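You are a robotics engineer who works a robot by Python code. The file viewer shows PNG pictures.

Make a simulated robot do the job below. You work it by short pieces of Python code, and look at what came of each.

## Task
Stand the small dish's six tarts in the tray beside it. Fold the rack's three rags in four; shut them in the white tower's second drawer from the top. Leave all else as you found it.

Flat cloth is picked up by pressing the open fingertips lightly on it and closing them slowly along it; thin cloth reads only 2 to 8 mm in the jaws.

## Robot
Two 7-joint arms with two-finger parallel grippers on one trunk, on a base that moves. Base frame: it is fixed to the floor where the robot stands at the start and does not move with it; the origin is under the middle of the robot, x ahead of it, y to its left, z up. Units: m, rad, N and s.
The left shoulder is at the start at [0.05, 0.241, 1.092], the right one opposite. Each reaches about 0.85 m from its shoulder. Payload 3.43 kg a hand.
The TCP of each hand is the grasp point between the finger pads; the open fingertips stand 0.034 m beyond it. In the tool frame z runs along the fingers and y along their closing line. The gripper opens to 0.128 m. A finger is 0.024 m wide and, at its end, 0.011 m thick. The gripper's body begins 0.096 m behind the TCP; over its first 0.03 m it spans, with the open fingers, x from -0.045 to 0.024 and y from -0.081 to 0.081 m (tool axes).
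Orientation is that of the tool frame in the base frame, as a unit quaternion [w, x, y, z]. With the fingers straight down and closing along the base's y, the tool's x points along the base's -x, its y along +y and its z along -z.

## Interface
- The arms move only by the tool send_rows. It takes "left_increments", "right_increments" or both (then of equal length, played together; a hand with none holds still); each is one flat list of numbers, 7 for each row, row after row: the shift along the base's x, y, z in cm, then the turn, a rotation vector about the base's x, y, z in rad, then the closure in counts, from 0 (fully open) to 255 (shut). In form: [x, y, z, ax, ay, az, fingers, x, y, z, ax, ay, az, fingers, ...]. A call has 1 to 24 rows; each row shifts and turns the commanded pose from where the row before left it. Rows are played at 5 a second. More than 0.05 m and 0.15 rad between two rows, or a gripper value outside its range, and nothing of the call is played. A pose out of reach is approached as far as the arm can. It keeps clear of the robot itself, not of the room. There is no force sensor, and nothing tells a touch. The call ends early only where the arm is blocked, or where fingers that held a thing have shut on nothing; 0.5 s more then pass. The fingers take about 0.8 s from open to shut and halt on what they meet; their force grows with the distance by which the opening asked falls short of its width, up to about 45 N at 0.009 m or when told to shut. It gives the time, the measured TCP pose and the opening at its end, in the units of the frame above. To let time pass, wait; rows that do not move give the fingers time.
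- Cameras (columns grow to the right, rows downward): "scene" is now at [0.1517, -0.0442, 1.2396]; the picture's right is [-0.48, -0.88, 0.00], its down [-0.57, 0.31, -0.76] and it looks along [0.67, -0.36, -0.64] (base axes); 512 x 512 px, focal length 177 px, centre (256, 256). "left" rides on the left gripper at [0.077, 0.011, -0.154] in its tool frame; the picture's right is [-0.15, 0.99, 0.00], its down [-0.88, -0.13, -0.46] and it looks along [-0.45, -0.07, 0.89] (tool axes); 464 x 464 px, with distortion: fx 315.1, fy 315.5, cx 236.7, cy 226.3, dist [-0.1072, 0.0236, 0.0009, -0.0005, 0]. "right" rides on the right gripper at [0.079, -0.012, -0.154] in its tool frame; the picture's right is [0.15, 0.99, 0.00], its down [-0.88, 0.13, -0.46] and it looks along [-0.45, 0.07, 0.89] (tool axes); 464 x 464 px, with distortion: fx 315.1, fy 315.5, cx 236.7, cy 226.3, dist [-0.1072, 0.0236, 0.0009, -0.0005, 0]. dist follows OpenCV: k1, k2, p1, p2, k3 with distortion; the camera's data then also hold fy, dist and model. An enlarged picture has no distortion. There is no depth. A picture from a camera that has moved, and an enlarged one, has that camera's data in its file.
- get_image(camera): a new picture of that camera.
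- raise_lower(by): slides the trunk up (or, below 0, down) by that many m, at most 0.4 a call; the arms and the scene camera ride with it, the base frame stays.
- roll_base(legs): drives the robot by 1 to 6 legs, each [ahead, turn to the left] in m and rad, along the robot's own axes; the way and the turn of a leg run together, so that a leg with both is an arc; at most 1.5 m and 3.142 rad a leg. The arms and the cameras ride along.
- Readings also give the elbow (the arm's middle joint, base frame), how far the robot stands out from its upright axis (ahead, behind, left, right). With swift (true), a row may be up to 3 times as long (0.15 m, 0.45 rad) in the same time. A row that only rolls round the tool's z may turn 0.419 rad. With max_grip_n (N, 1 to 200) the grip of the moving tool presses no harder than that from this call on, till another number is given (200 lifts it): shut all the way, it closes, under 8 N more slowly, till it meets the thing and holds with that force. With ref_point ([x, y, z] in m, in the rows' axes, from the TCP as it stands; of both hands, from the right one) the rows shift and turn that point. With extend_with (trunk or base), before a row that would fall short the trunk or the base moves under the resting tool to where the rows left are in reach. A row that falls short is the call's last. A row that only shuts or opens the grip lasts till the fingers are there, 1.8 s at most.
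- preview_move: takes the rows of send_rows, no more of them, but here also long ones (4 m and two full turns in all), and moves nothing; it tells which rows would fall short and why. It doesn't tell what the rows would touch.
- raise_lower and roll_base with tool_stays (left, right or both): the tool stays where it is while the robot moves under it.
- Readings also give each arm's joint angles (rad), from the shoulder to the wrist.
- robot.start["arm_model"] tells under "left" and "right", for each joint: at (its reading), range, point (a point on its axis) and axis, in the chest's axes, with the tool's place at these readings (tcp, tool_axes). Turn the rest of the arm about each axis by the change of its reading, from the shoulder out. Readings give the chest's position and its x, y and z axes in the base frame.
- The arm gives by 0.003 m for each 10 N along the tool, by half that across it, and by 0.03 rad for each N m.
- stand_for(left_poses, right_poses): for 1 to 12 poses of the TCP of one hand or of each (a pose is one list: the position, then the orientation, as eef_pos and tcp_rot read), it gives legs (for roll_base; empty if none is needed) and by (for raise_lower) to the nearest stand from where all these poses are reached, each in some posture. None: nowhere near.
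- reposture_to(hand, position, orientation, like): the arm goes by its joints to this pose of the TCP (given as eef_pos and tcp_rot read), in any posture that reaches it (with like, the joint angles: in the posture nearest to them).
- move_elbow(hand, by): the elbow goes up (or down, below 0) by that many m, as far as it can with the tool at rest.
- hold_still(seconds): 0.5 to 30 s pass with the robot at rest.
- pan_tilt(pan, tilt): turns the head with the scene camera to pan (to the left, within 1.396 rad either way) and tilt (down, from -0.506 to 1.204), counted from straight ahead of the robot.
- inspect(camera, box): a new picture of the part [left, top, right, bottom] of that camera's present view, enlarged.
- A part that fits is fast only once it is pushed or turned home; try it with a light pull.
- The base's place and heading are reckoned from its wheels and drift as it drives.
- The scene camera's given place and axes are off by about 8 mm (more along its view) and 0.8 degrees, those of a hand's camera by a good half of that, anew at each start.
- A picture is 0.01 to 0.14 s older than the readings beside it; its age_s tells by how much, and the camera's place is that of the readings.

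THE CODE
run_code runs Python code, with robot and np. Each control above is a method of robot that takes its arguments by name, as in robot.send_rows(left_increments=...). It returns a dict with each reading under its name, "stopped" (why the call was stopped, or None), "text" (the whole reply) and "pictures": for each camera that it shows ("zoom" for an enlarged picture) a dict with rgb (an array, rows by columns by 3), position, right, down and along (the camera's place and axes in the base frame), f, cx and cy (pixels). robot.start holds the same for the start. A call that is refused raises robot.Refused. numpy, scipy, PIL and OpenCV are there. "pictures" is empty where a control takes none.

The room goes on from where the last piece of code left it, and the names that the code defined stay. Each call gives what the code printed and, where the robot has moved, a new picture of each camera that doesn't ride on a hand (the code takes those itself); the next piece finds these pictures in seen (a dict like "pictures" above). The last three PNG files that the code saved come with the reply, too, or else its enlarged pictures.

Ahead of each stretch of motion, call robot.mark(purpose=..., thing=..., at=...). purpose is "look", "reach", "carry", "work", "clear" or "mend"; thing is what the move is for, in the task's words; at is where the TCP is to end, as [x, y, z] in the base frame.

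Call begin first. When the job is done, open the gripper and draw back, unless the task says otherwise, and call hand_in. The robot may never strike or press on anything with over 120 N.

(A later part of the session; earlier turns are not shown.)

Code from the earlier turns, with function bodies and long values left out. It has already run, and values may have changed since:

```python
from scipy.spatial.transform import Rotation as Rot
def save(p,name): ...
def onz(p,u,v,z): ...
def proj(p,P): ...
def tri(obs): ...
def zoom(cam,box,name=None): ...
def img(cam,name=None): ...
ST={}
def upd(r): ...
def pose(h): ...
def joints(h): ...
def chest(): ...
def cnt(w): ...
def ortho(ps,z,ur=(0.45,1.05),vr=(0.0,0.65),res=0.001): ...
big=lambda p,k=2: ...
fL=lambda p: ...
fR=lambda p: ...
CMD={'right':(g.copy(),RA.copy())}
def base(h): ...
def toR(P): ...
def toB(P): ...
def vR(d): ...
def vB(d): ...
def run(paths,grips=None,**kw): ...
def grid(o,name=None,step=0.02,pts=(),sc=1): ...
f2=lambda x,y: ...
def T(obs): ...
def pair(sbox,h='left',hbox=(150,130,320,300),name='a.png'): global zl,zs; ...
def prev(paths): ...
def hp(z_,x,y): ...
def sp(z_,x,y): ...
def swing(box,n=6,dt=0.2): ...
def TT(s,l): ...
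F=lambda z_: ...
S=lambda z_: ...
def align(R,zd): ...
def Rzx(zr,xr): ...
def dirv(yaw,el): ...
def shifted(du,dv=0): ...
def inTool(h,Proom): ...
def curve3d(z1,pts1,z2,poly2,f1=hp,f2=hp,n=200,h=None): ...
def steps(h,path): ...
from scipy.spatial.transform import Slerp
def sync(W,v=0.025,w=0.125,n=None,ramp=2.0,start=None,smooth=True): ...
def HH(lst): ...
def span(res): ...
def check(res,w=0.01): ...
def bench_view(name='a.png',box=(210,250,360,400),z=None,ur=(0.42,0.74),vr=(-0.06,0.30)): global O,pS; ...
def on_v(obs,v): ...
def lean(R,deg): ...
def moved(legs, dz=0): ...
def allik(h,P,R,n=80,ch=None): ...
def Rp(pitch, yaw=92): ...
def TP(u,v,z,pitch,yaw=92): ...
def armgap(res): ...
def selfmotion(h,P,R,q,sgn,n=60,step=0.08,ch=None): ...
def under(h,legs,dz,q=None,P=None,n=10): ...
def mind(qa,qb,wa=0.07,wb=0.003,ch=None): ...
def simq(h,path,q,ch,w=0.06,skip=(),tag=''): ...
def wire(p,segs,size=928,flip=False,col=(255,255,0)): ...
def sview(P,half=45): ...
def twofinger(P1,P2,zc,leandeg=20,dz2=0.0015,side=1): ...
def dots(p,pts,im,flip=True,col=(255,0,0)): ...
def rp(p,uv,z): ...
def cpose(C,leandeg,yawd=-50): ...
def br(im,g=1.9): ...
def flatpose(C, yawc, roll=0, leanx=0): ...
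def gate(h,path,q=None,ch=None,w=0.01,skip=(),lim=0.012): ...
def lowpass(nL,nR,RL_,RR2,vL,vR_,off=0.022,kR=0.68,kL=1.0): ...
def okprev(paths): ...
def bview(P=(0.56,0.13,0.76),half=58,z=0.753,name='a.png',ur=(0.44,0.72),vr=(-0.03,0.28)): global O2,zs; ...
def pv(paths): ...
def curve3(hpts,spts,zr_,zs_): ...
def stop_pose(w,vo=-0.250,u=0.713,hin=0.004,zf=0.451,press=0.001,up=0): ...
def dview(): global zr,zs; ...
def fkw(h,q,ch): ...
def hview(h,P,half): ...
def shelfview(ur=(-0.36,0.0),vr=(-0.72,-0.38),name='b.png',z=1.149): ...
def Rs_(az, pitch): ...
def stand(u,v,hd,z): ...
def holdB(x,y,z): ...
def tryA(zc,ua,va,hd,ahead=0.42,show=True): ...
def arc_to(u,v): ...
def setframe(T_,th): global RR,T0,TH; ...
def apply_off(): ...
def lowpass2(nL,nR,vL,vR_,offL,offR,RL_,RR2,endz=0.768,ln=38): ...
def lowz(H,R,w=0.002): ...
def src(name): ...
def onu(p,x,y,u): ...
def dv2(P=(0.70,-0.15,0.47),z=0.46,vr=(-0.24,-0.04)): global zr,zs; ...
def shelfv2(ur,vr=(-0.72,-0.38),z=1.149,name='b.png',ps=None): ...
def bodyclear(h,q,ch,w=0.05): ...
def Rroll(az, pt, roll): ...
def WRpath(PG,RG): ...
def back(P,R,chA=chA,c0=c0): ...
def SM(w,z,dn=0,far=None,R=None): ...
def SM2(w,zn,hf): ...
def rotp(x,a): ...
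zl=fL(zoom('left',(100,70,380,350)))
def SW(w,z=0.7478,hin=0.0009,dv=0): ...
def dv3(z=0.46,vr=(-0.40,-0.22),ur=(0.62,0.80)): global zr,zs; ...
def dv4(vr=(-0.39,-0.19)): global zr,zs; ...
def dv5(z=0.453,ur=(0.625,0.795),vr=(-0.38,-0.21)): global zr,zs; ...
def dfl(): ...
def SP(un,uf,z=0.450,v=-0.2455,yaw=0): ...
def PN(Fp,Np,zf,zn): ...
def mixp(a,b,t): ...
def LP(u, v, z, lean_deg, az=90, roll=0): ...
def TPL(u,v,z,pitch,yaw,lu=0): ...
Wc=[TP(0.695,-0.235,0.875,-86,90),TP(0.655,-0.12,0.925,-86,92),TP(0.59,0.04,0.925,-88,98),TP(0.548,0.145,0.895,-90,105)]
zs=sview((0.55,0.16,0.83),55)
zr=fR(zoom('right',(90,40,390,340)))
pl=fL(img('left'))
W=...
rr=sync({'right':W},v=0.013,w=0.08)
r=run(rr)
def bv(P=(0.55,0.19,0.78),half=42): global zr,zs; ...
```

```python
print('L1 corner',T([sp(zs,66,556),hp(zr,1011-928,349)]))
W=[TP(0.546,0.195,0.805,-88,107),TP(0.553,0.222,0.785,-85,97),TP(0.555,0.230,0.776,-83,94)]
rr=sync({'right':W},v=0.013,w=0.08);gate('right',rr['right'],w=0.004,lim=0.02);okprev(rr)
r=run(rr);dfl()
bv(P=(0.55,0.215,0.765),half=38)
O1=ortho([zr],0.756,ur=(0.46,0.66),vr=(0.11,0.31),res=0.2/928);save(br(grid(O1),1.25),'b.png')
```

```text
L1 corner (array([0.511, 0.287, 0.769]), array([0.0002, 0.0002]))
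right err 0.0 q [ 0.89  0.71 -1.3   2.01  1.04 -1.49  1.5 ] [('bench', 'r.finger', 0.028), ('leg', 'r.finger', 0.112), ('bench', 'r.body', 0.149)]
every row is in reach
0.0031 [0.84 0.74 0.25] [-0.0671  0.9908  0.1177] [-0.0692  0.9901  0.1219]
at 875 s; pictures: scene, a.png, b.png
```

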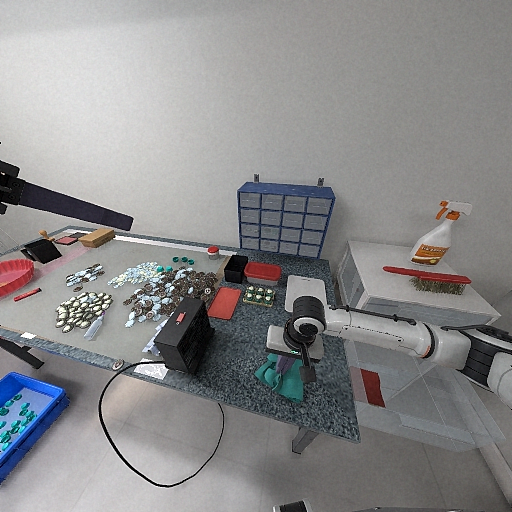

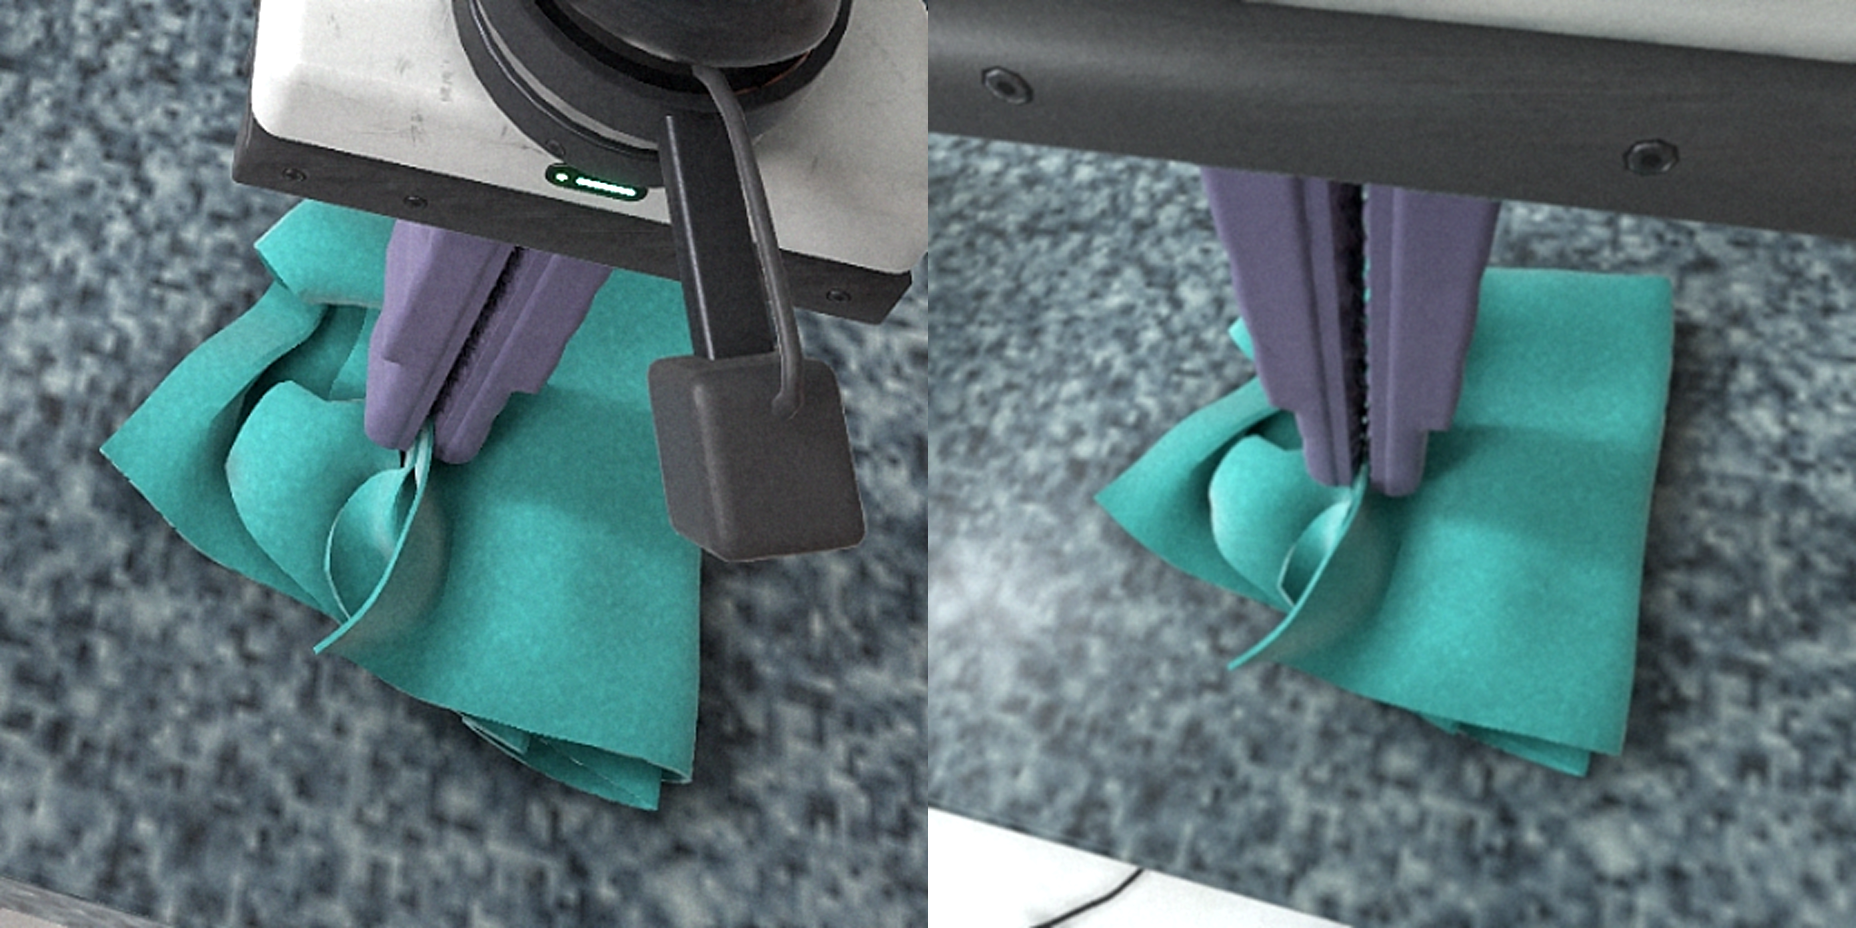

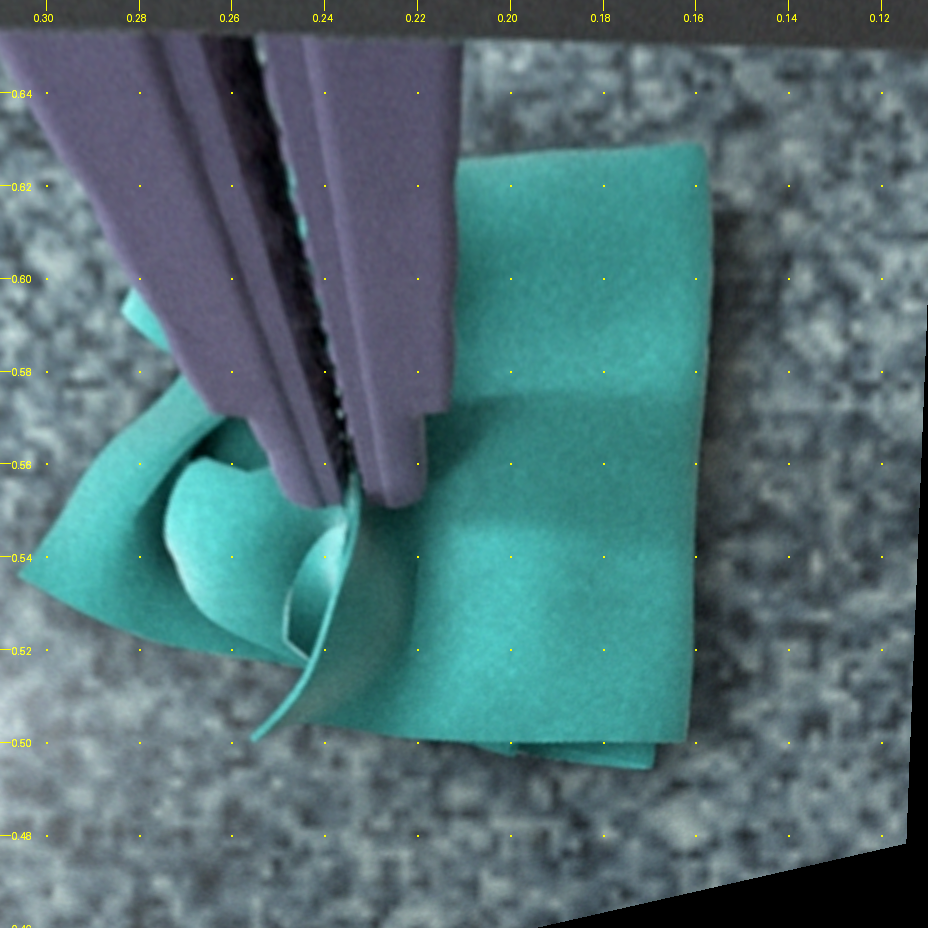

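```python
ch=chest()
for pr in (-62,-55):
    Wr=[TP(0.553,0.205,0.803,-76,100),TP(0.556,0.185,0.828,pr,110)]
    r3=sync({'right':Wr},v=0.014,w=0.1);qr_=simq('right',r3['right'],joints('right'),ch,0.004);prev(r3)
for ln,az,roll in [(55,120,90),(50,120,90),(55,130,90),(60,130,90),(55,120,-90)]:
    xg=LP(0.535,0.228,0.815,ln,az,roll);xh=(xg[0]-xg[1][:,2]*0.06,xg[1])
    r3=sync({'left':[(xh[0]+vB([-0.01,0.06,0.12]),xh[1]),xh,xg]},v=0.04,w=0.14)
    ql_=simq('left',r3['left'],joints('left'),ch,0.04,tag=str((ln,az,roll,len(r3['left']))));print(mind(ql_,qr_,0.04,0.003))
print(vR(pose('left')[1][:,0]).round(2),np.array(robot.start['arm_model']['left']['range']).round(2).tolist())
```

```text
right err 0.0 q [ 0.79  1.14 -1.11  2.1   1.5  -1.12  0.82] elb [ 0.49 -0.21  1.1 ] [('bench', 'r.finger', 0.031), ('leg', 'r.finger', 0.124), ('bench', 'r.body', 0.151), ('bench', 'r.wrist', 0.17)]
every row is in reach
 right err 0.0 q [ 0.72  1.19 -1.09  2.05  1.64 -1.    0.65] elb [ 0.48 -0.23  1.1 ] [('bench', 'r.finger', 0.031), ('leg', 'r.finger', 0.124), ('bench', 'r.body', 0.142), ('bench', 'r.wrist', 0.17)]
every row is in reach
(55, 120, 90, 16) left err 0.0 q [ 0.26  0.36 -0.86  1.95  0.89 -0.96  1.03] elb [0.18 0.58 0.91] [('heater', 'l.body', 0.039), ('bench', 'l.finger', 0.043), ('heater', 'l.wrist', 0.056), ('heater', 'l.fore', 0.063)]
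(0.019, 'l.finger', 'r.finger')
(50, 120, 90, 15) left err 0.0 q [ 0.35  0.36 -0.93  1.96  0.83 -1.04  1.17] elb [0.2  0.59 0.92] [('heater', 'l.body', 0.043), ('bench', 'l.finger', 0.045), ('heater', 'l.wrist', 0.07), ('heater', 'l.fore', 0.076)]
(0.016, 'l.finger', 'r.finger')
(55, 130, 90, 16) left err 0.0065 q [-0.2  -0.13 -0.44  2.03  0.52 -1.26  0.69] elb [0.1  0.4  0.89] [('bench', 'l.finger', 0.043), ('heater', 'l.body', 0.073), ('bench', 'l.body', 0.077), ('heater', 'l.wrist', 0.089)]
(0.017, 'l.finger', 'r.finger')
(60, 130, 90, 16) left err 0.0108 q [-0.29 -0.27 -0.3   2.01  0.58 -1.27  0.45] elb [0.09 0.35 0.9 ] [('bench', 'l.finger', 0.042), ('bench', 'l.body', 0.064), ('heater', 'l.body', 0.068), ('heater', 'l.wrist', 0.083)]
(0.02, 'l.finger', 'r.finger')
(55, 120, -90, 22) left err 0.0 q [ 0.3   0.39 -0.9   1.95  0.9  -0.93 -2.07] elb [0.18 0.59 0.92] [('bench', 'l.finger', 0.043), ('heater', 'l.cam', 0.048), ('heater', 'l.wrist', 0.056), ('heater', 'l.body', 0.059)]
(0.019, 'l.finger', 'r.finger')
[-0.62  0.17 -0.77] [[-1.15, 2.97], [-0.4, 2.57], [-2.57, 2.57], [0.03, 2.51], [-2.86, 2.86], [-2.01, 2.01], [-3.0, 3.0]]
at 875 s; pictures: scene
```

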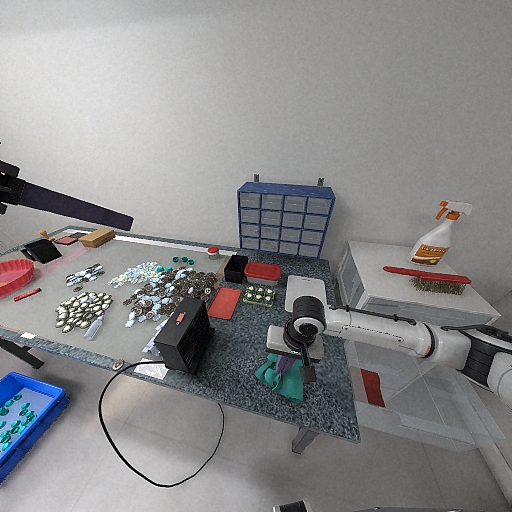

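```python
Wr=[TP(0.554,0.212,0.797,-77,99),TP(0.555,0.193,0.818,-66,106),TP(0.556,0.18,0.832,-58,110)]
xg=LP(0.535,0.226,0.822,52,118,90);xh=(xg[0]-xg[1][:,2]*0.055,xg[1])
Rl0=base('left')[1];Rm_=Slerp([0,1],Rot.from_matrix([Rl0,xg[1]]))
Wl=[(toB(np.array([0.49,0.43,1.12])),Rm_(0.45).as_matrix()),(xh[0]+vB([-0.01,0.035,0.085]),Rm_(0.9).as_matrix()),xh]
rl=sync({'left':Wl},v=0.04,w=0.14,ramp=3);rr=sync({'right':Wr},v=0.014,w=0.1)
ql_=gate('left',rl['left'],w=0.045,lim=0.035);qr_=gate('right',rr['right'],w=0.004,lim=0.02);print(mind(ql_,qr_,0.045,0.003),len(rl['left']),len(rr['right']))
okprev(rl)
robot.mark(purpose='mend',thing='teal rag: take the snagged inner layer by its corner',at=[float(x) for x in xg[0]])
r=run({'left':rl['left'],'right':rr['right']},{'left':cnt(0.045),'right':255});print(r['stopped'],ST['left_width'],ST['right_width'],joints('left').round(2))
def tv(P=(0.54,0.21,0.81),hs=40,hh=110):
    global zs,zr,zl
    zs=sview(P,hs);zr=hview('right',P,hh);zl=hview('left',P,hh)
    save(br(np.hstack([S(zs),F(zr)]),1.2),'a.png');save(br(F(zl),1.2),'b.png')
tv()
```

```text
left err 0.0 q [ 0.36  0.5  -0.85  2.1   1.   -1.07  1.13] [('heater', 'l.body', 0.041), ('heater', 'l.wrist', 0.068), ('bench', 'l.finger', 0.083)]
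right err 0.0 q [ 0.75  1.19 -1.09  2.08  1.59 -1.05  0.72] [('bench', 'r.finger', 0.031), ('leg', 'r.finger', 0.125), ('bench', 'r.body', 0.15)]
(0.073, 'l.finger', 'r.finger') 14 7
every row is in reach
None 0.0449 0.0031 [ 0.36  0.5  -0.84  2.11  0.99 -1.07  1.13]
at 878 s; pictures: scene, a.png, b.png
```

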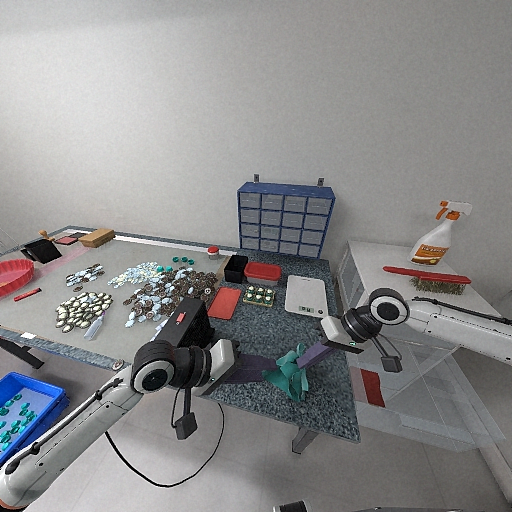

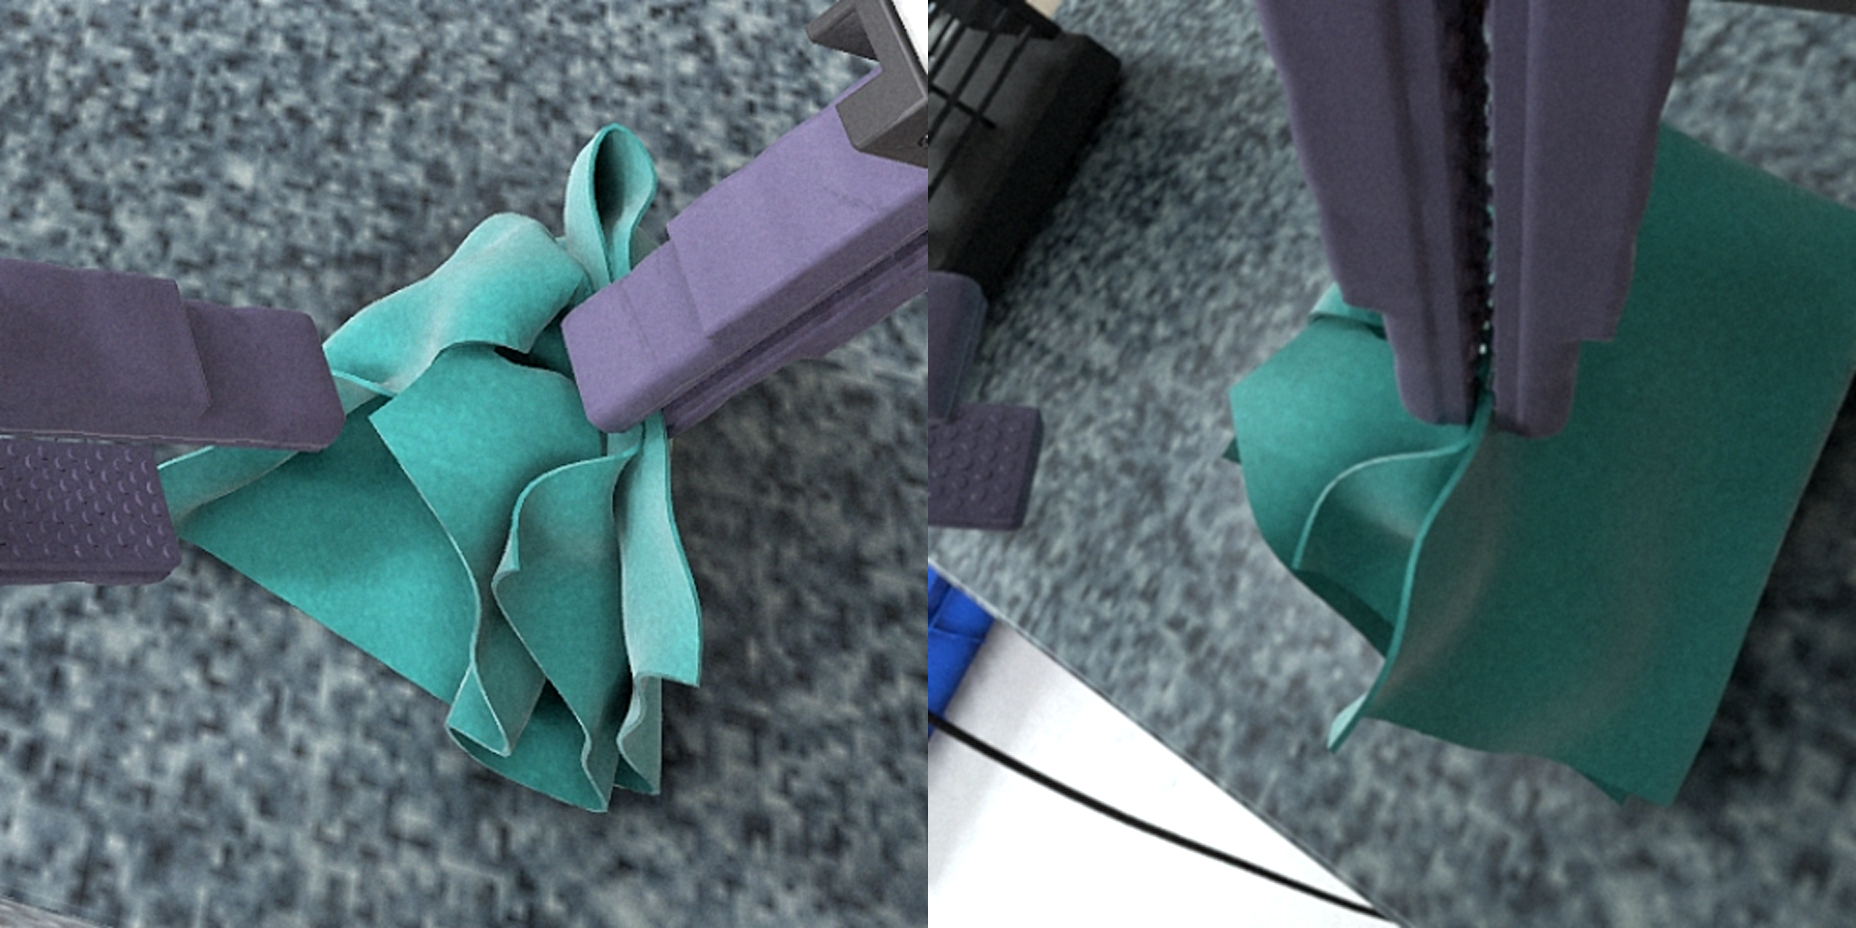

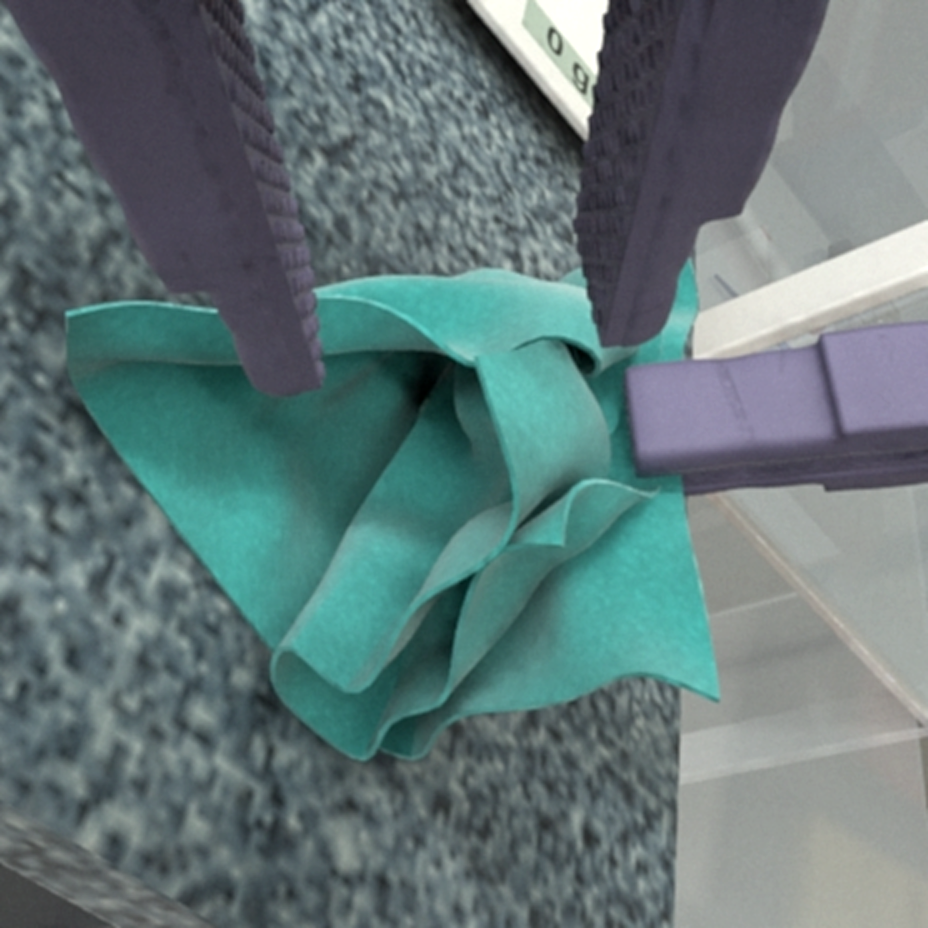

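```python
print('corner',T([sp(zs,370,417),hp(zr,1229-928,391),hp(zl,476,358)]))
def cv3(lp,sps):
    s_a=np.array(sps,float);t=np.linspace(0,len(s_a)-1,200);cs=np.c_[np.interp(t,range(len(s_a)),s_a[:,0]),np.interp(t,range(len(s_a)),s_a[:,1])]
    for h in lp:
        b=min(((float(np.max(tri([sp(zs,*c_),hp(zl,*h)])[1])),i) for i,c_ in enumerate(cs)))
        print(h,cs[b[1]].round(),T([sp(zs,*cs[b[1]]),hp(zl,*h)]))
print('wing near edge');cv3([(490,410),(510,480),(513,530),(470,572),(420,603)],[(370,417),(410,475),(455,545),(478,600),(472,668)])
print('far hem');cv3([(330,297),(380,308),(430,340),(465,360),(540,340),(595,358)],[(250,400),(332,373),(365,382),(390,396),(415,380),(440,352),(480,341),(525,353)])
p_,R_=pose('left');print(toR(p_+0.034*R_[:,2]),vR(R_[:,0]).round(2),vR(R_[:,1]).round(2),vR(R_[:,2]).round(2))
```

```text
corner (array([0.536, 0.234, 0.834]), array([0.0006, 0.0007, 0.0001]))
wing near edge
(490, 410) [402. 464.] (array([0.529, 0.226, 0.832]), array([0., 0.]))
(510, 480) [443. 526.] (array([0.519, 0.216, 0.831]), array([0., 0.]))
(513, 530) [467. 574.] (array([0.512, 0.21 , 0.828]), array([0., 0.]))
(470, 572) [476. 620.] (array([0.509, 0.206, 0.815]), array([0., 0.]))
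(420, 603) [473. 660.] (array([0.506, 0.205, 0.802]), array([0., 0.]))
far hem
(330, 297) [287. 388.] (array([0.551, 0.253, 0.806]), array([0., 0.]))
(380, 308) [334. 373.] (array([0.555, 0.243, 0.81 ]), array([0., 0.]))
(430, 340) [377. 389.] (array([0.551, 0.232, 0.817]), array([0., 0.]))
(465, 360) [492. 344.] (array([0.575, 0.205, 0.8  ]), array([0.0001, 0.0001]))
(540, 340) [385. 393.] (array([0.536, 0.232, 0.848]), array([0., 0.]))
(595, 358) [500. 346.] (array([0.555, 0.207, 0.842]), array([0., 0.]))
[0.5145 0.2647 0.8556] [-0.88 -0.47 -0.  ] [-0.29  0.54 -0.79] [ 0.37 -0.69 -0.62]
at 878 s; pictures: none, as the robot has not moved
```

```python
Wl=[LP(0.519,0.245,0.834,52,118,90),LP(0.526,0.229,0.831,52,118,90),LP(0.5335,0.213,0.8315,52,118,90)]
rl=sync({'left':Wl},v=0.011,w=0.1);ql_=gate('left',rl['left'],w=0.036,lim=0.03);print(mind(ql_,joints('right'),0.036,0.003));okprev(rl)
r=run(rl,{'left':cnt(0.034)});print(r['stopped'],ST['left_width'])
tv(hs=30,hh=85)
```

```text
left err 0.0 q [ 0.36  0.33 -0.93  1.97  0.86 -1.04  1.15] [('heater', 'l.body', 0.049), ('bench', 'l.finger', 0.062), ('heater', 'l.wrist', 0.065)]
(0.019, 'l.finger', 'r.finger')
every row is in reach
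None 0.0359
at 880 s; pictures: scene, a.png, b.png
```

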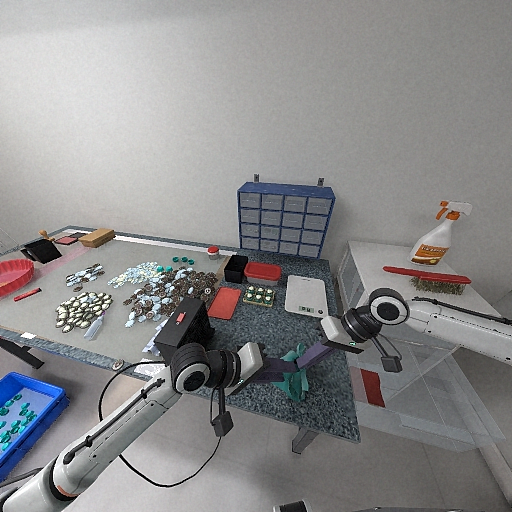

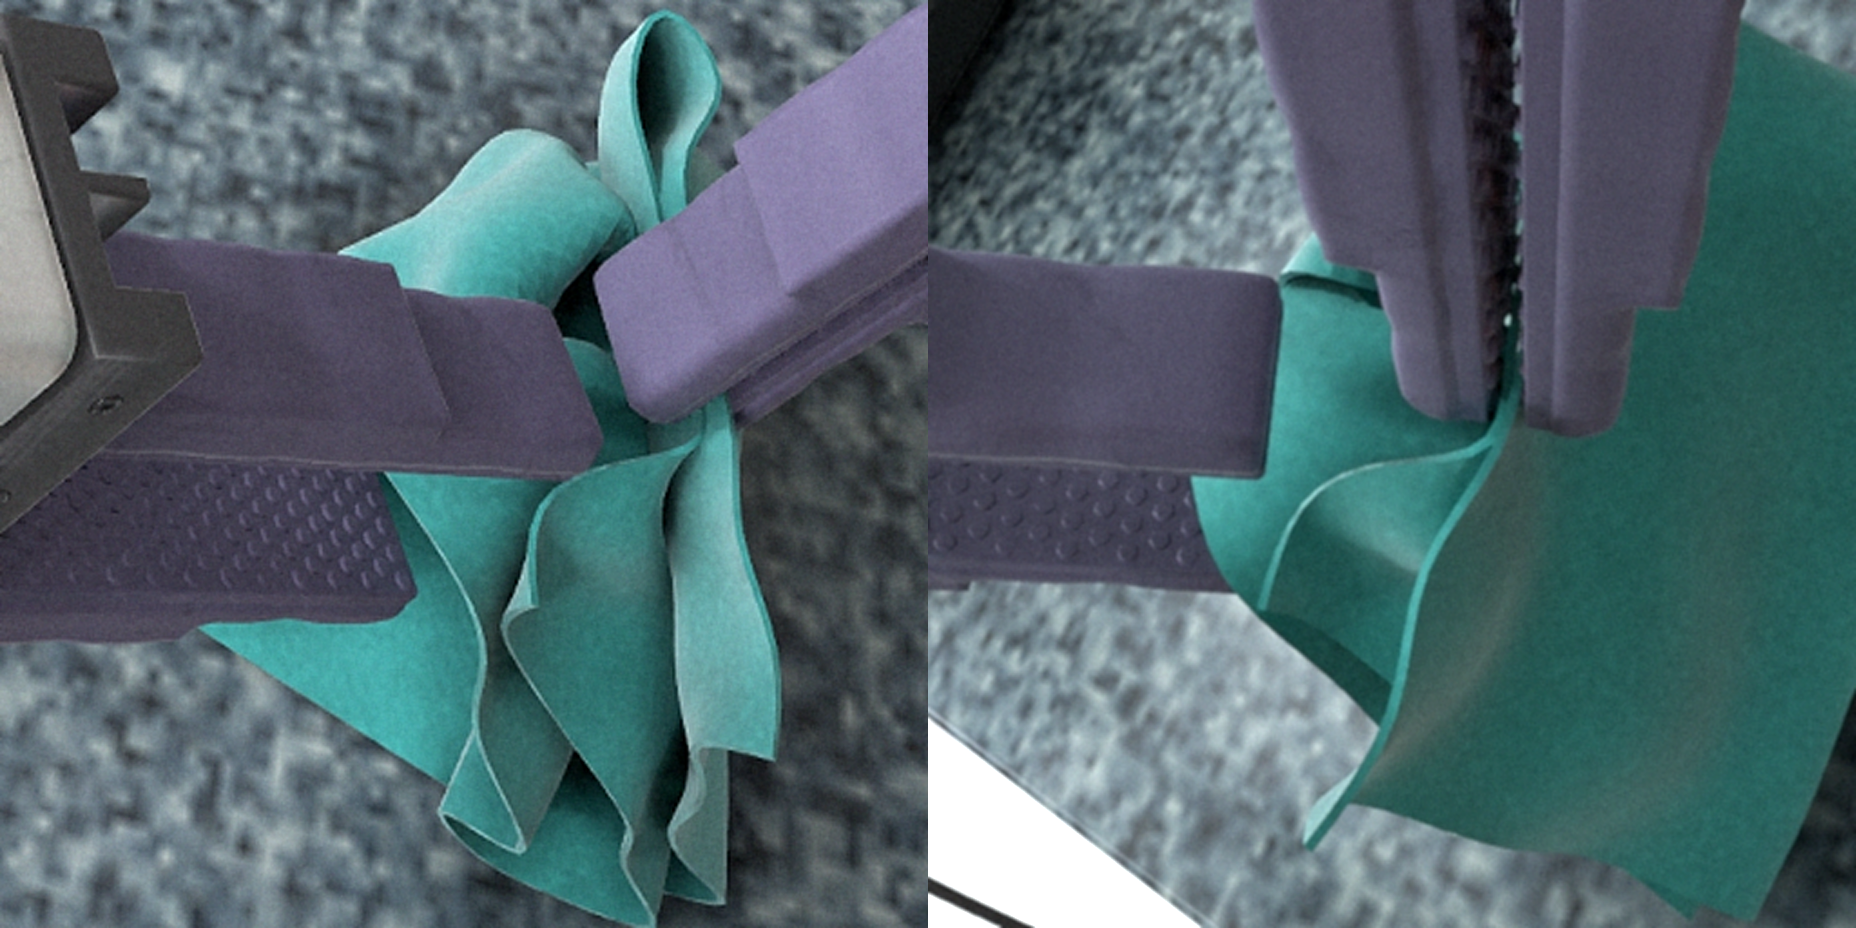

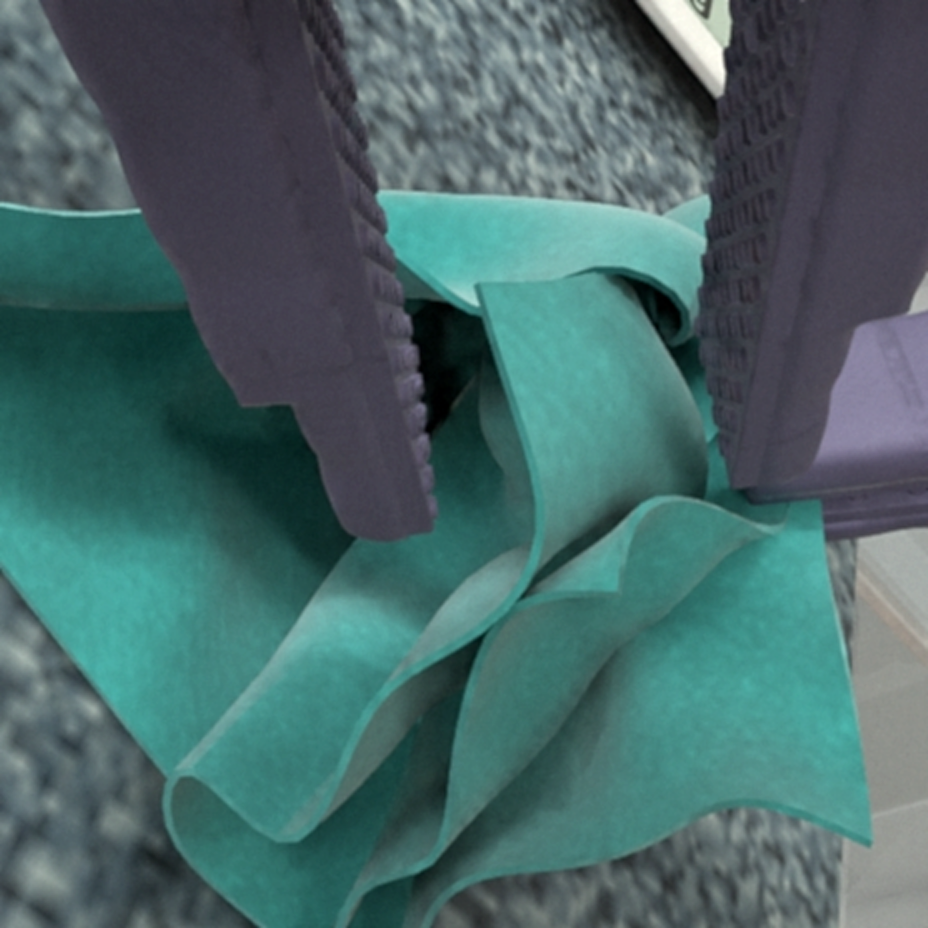

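```python
ws=[0.024,0.014,0.004,0,0]
r=run({'left':[base('left')]*5},{'left':[cnt(w) for w in ws]},max_grip_n=28)
if ST['left_width']>0.005: r=run({'left':[base('left')]},{'left':255})
print(r['stopped'],ST['left_width'])
def df2():
    for h in('left','right'): print(h,ST[h+'_width'],(vR(pose(h)[0]-base(h)[0])*1000).round(1),end=' | ')
    print()
df2();tv(hs=30,hh=85)
```

```text
None 0.0019
left 0.0019 [-0.4  0.6 -0.3] | right 0.0031 [0.4 0.2 0.3] |
at 882 s; pictures: scene, a.png, b.png
```

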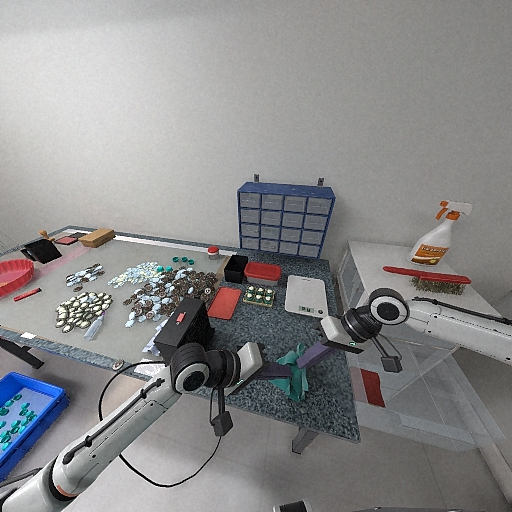

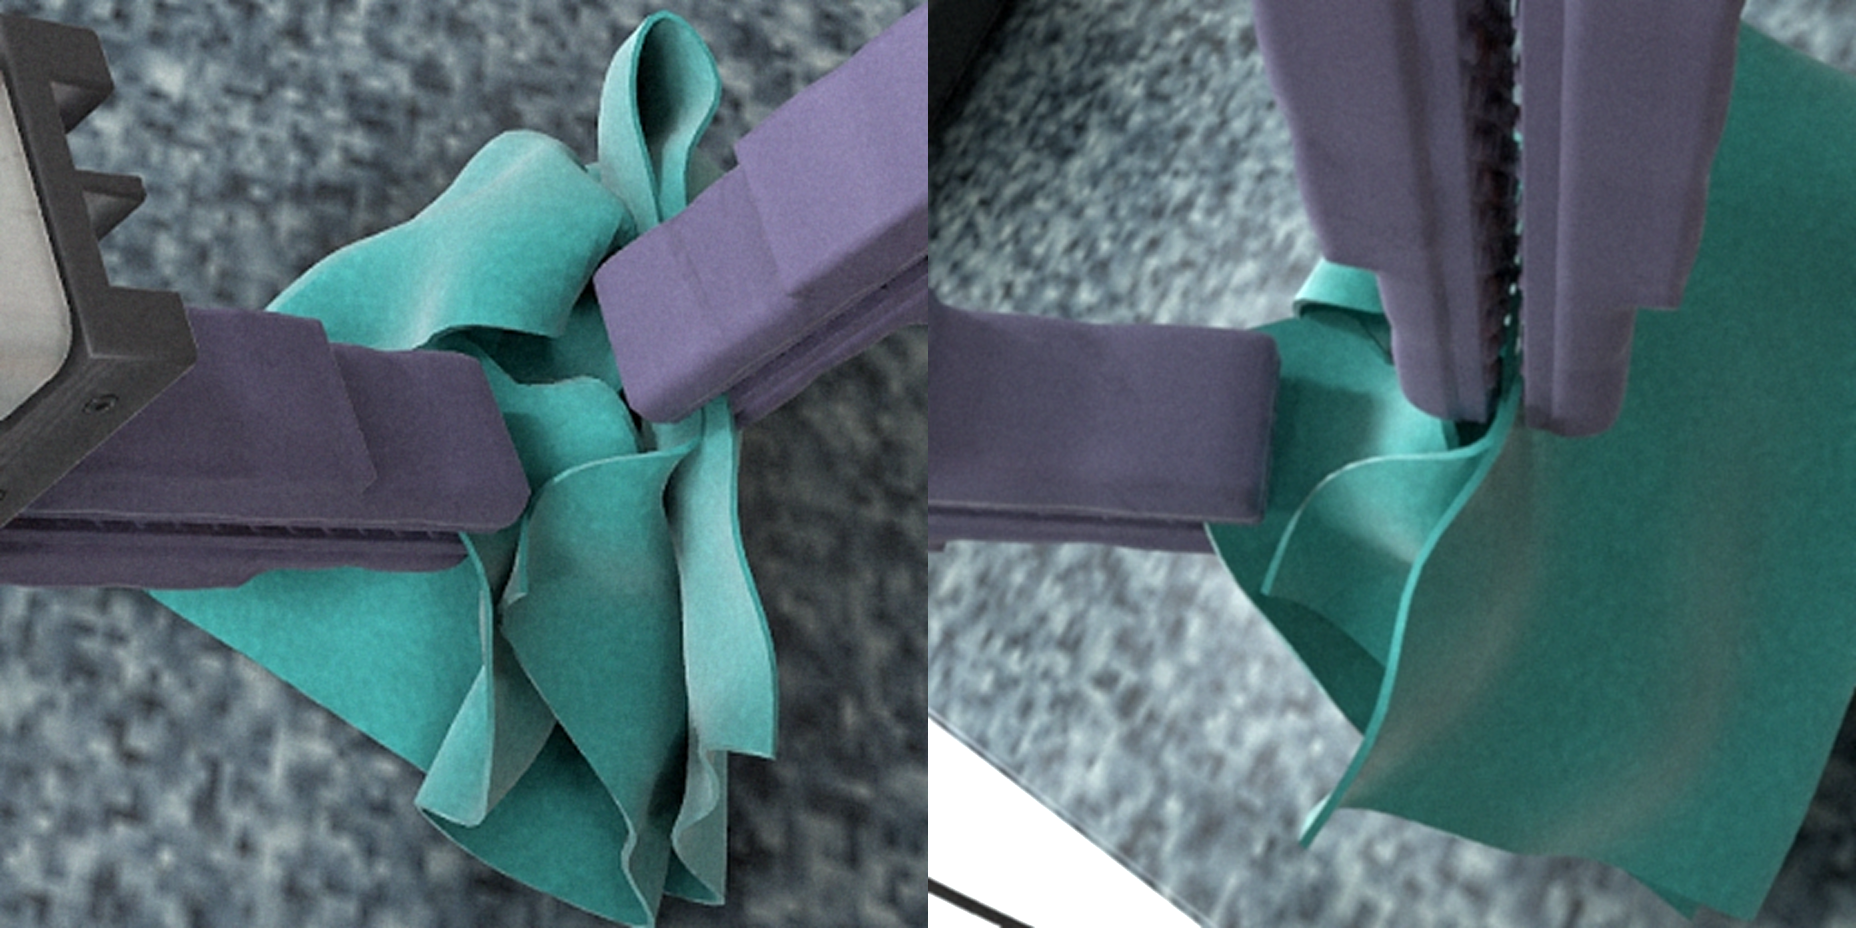

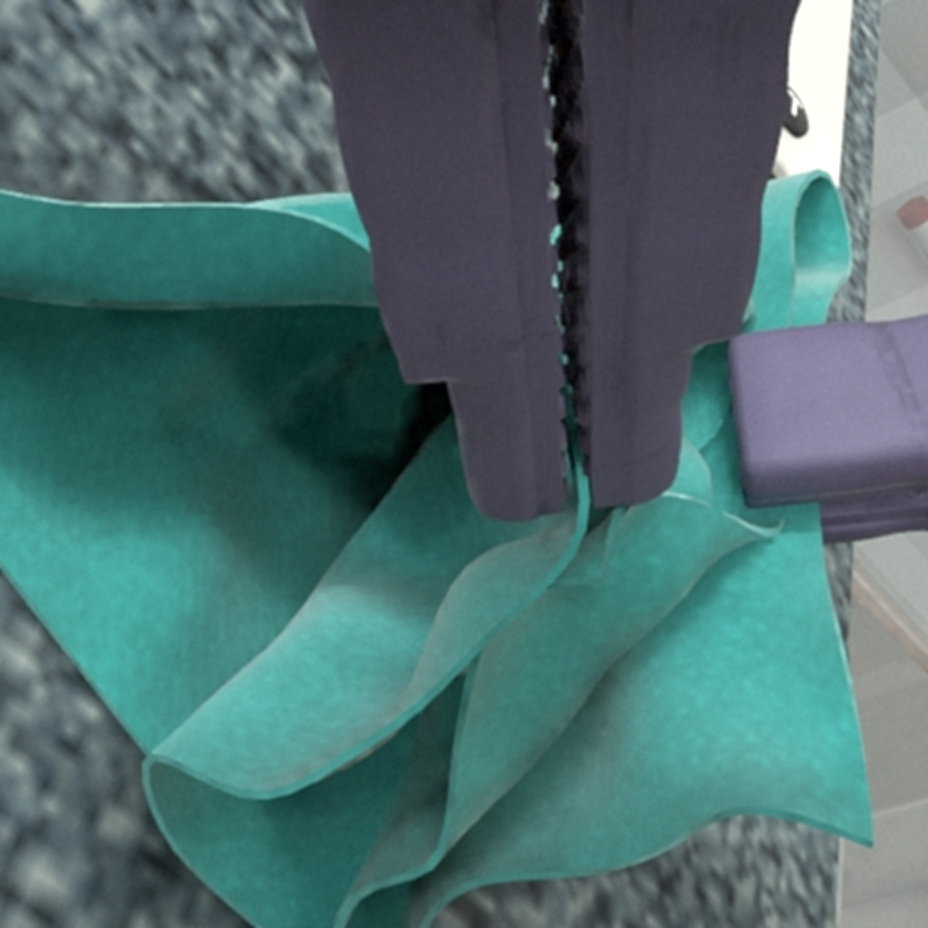

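```python
dP=vB(np.array([-0.5,0.866,0]))
def pullby(a,n,dz=0,g=28):
    pl_,Rl_=base('left');pr_,Rr_=base('right')
    ks_=np.arange(1,n+1)/n
    Pl=[(pl_+dP*a*0.5*k+[0,0,dz*k],Rl_) for k in ks_];Pr=[(pr_-dP*a*0.5*k+[0,0,dz*k],Rr_) for k in ks_]
    gate('left',Pl,w=0.003,lim=0.025);gate('right',Pr,w=0.003,lim=0.025)
    r=run({'left':Pl,'right':Pr},{'left':255,'right':255},max_grip_n=g);print(r['stopped']);df2()
robot.mark(purpose='mend',thing='teal rag: draw the snagged layers apart',at=[float(x) for x in base('right')[0]-dP*0.04])
pullby(0.03,6);tv(P=(0.545,0.195,0.82),hs=30,hh=85)
```

```text
left err 0.0 q [ 0.35  0.38 -0.91  2.    0.89 -1.04  1.14] [('heater', 'l.wrist', 0.074), ('bench', 'l.finger', 0.075), ('heater', 'l.fore', 0.081)]
right err 0.0 q [ 0.73  1.22 -1.07  2.06  1.63 -1.05  0.66] [('bench', 'r.finger', 0.079), ('leg', 'r.finger', 0.121), ('bench', 'r.body', 0.153)]
None
left 0.0019 [-0.1  0.  -0.2] | right 0.0031 [-0.4  0.4  0.2] |
at 884 s; pictures: scene, a.png, b.png
```

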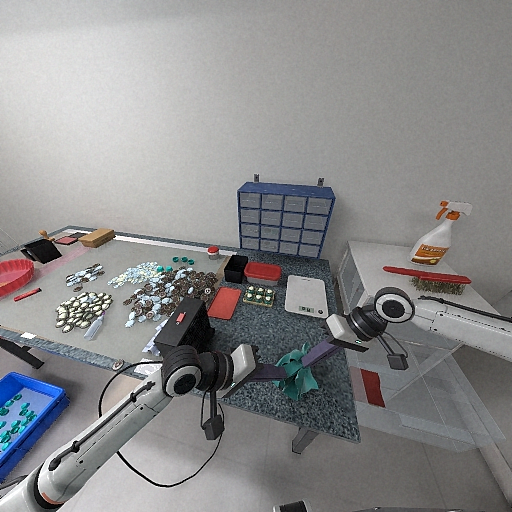

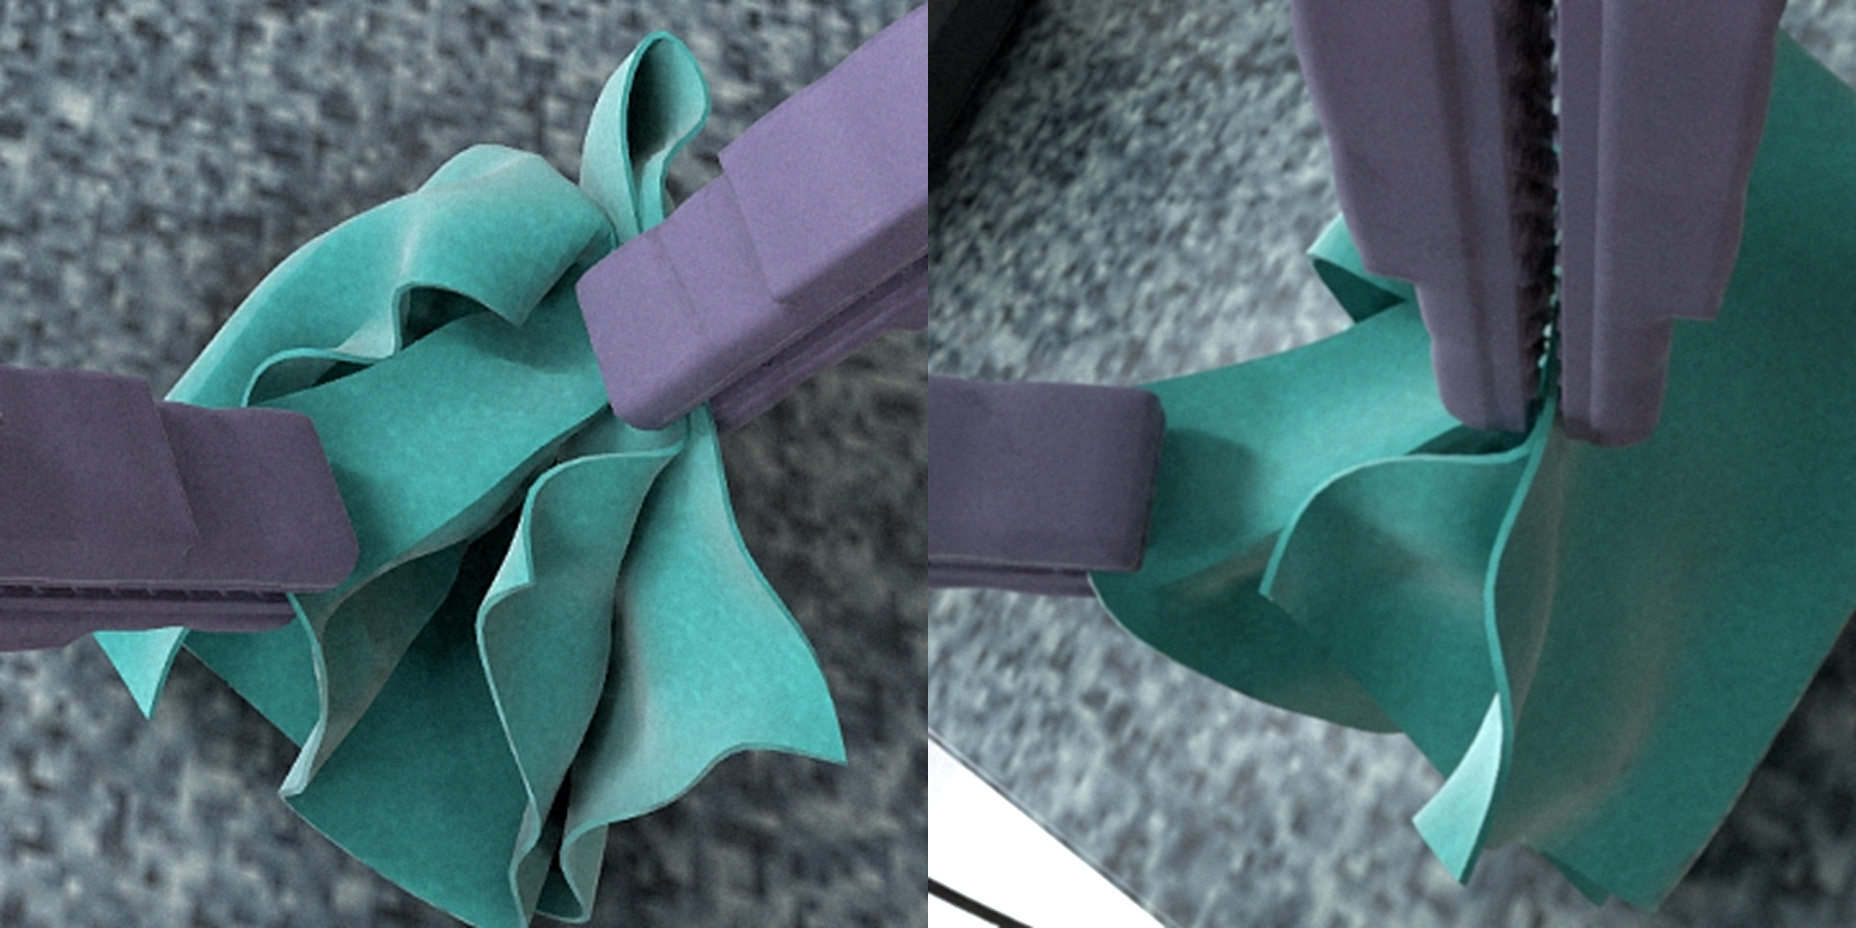

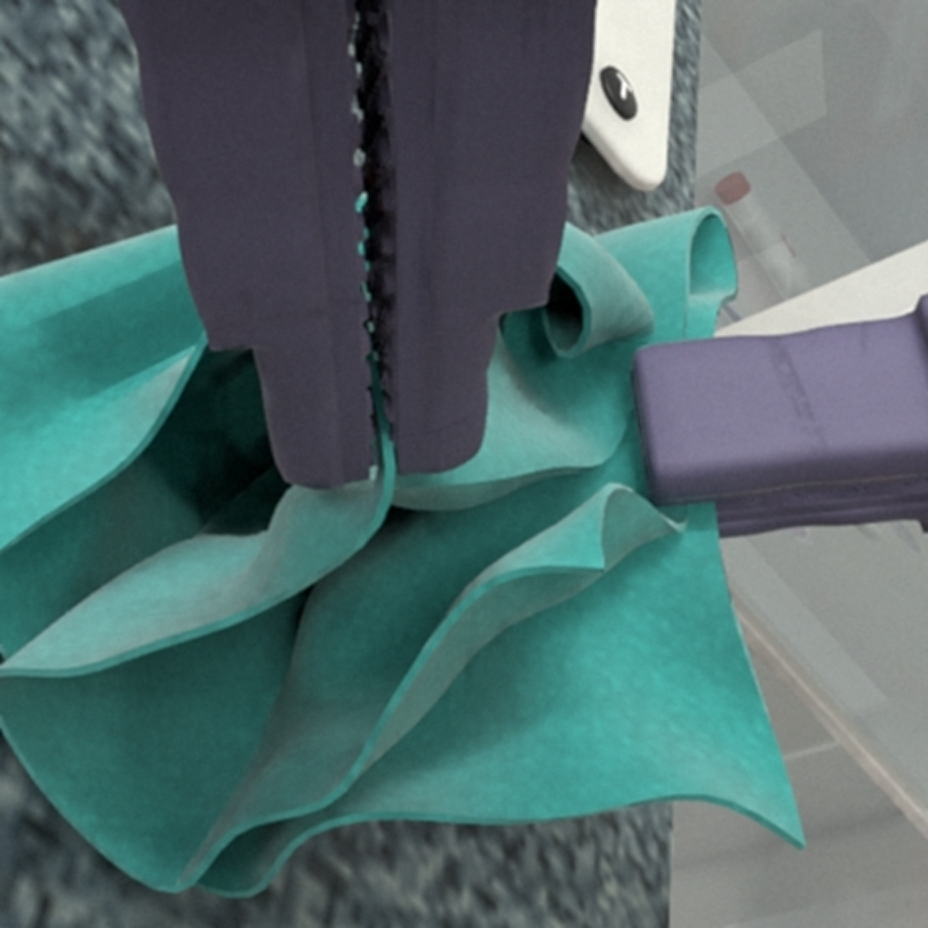

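```python
pullby(0.02,5);tv(P=(0.545,0.195,0.82),hs=30,hh=85)
```

```text
left err 0.0 q [ 0.34  0.41 -0.9   2.02  0.91 -1.04  1.13] [('heater', 'l.wrist', 0.07), ('heater', 'l.body', 0.075), ('bench', 'l.finger', 0.075)]
right err 0.0 q [ 0.73  1.24 -1.06  2.05  1.66 -1.06  0.62] [('bench', 'r.finger', 0.079), ('leg', 'r.finger', 0.117), ('bench', 'r.body', 0.153)]
left off by mm [ 1.2 -3.7  1.4]
right off by mm [-3.6  5.  -0. ]
None
left 0.0019 [ 1.2 -3.7  1.4] | right 0.0037 [-3.6  5.  -0. ] |
at 887 s; pictures: scene, a.png, b.png
```

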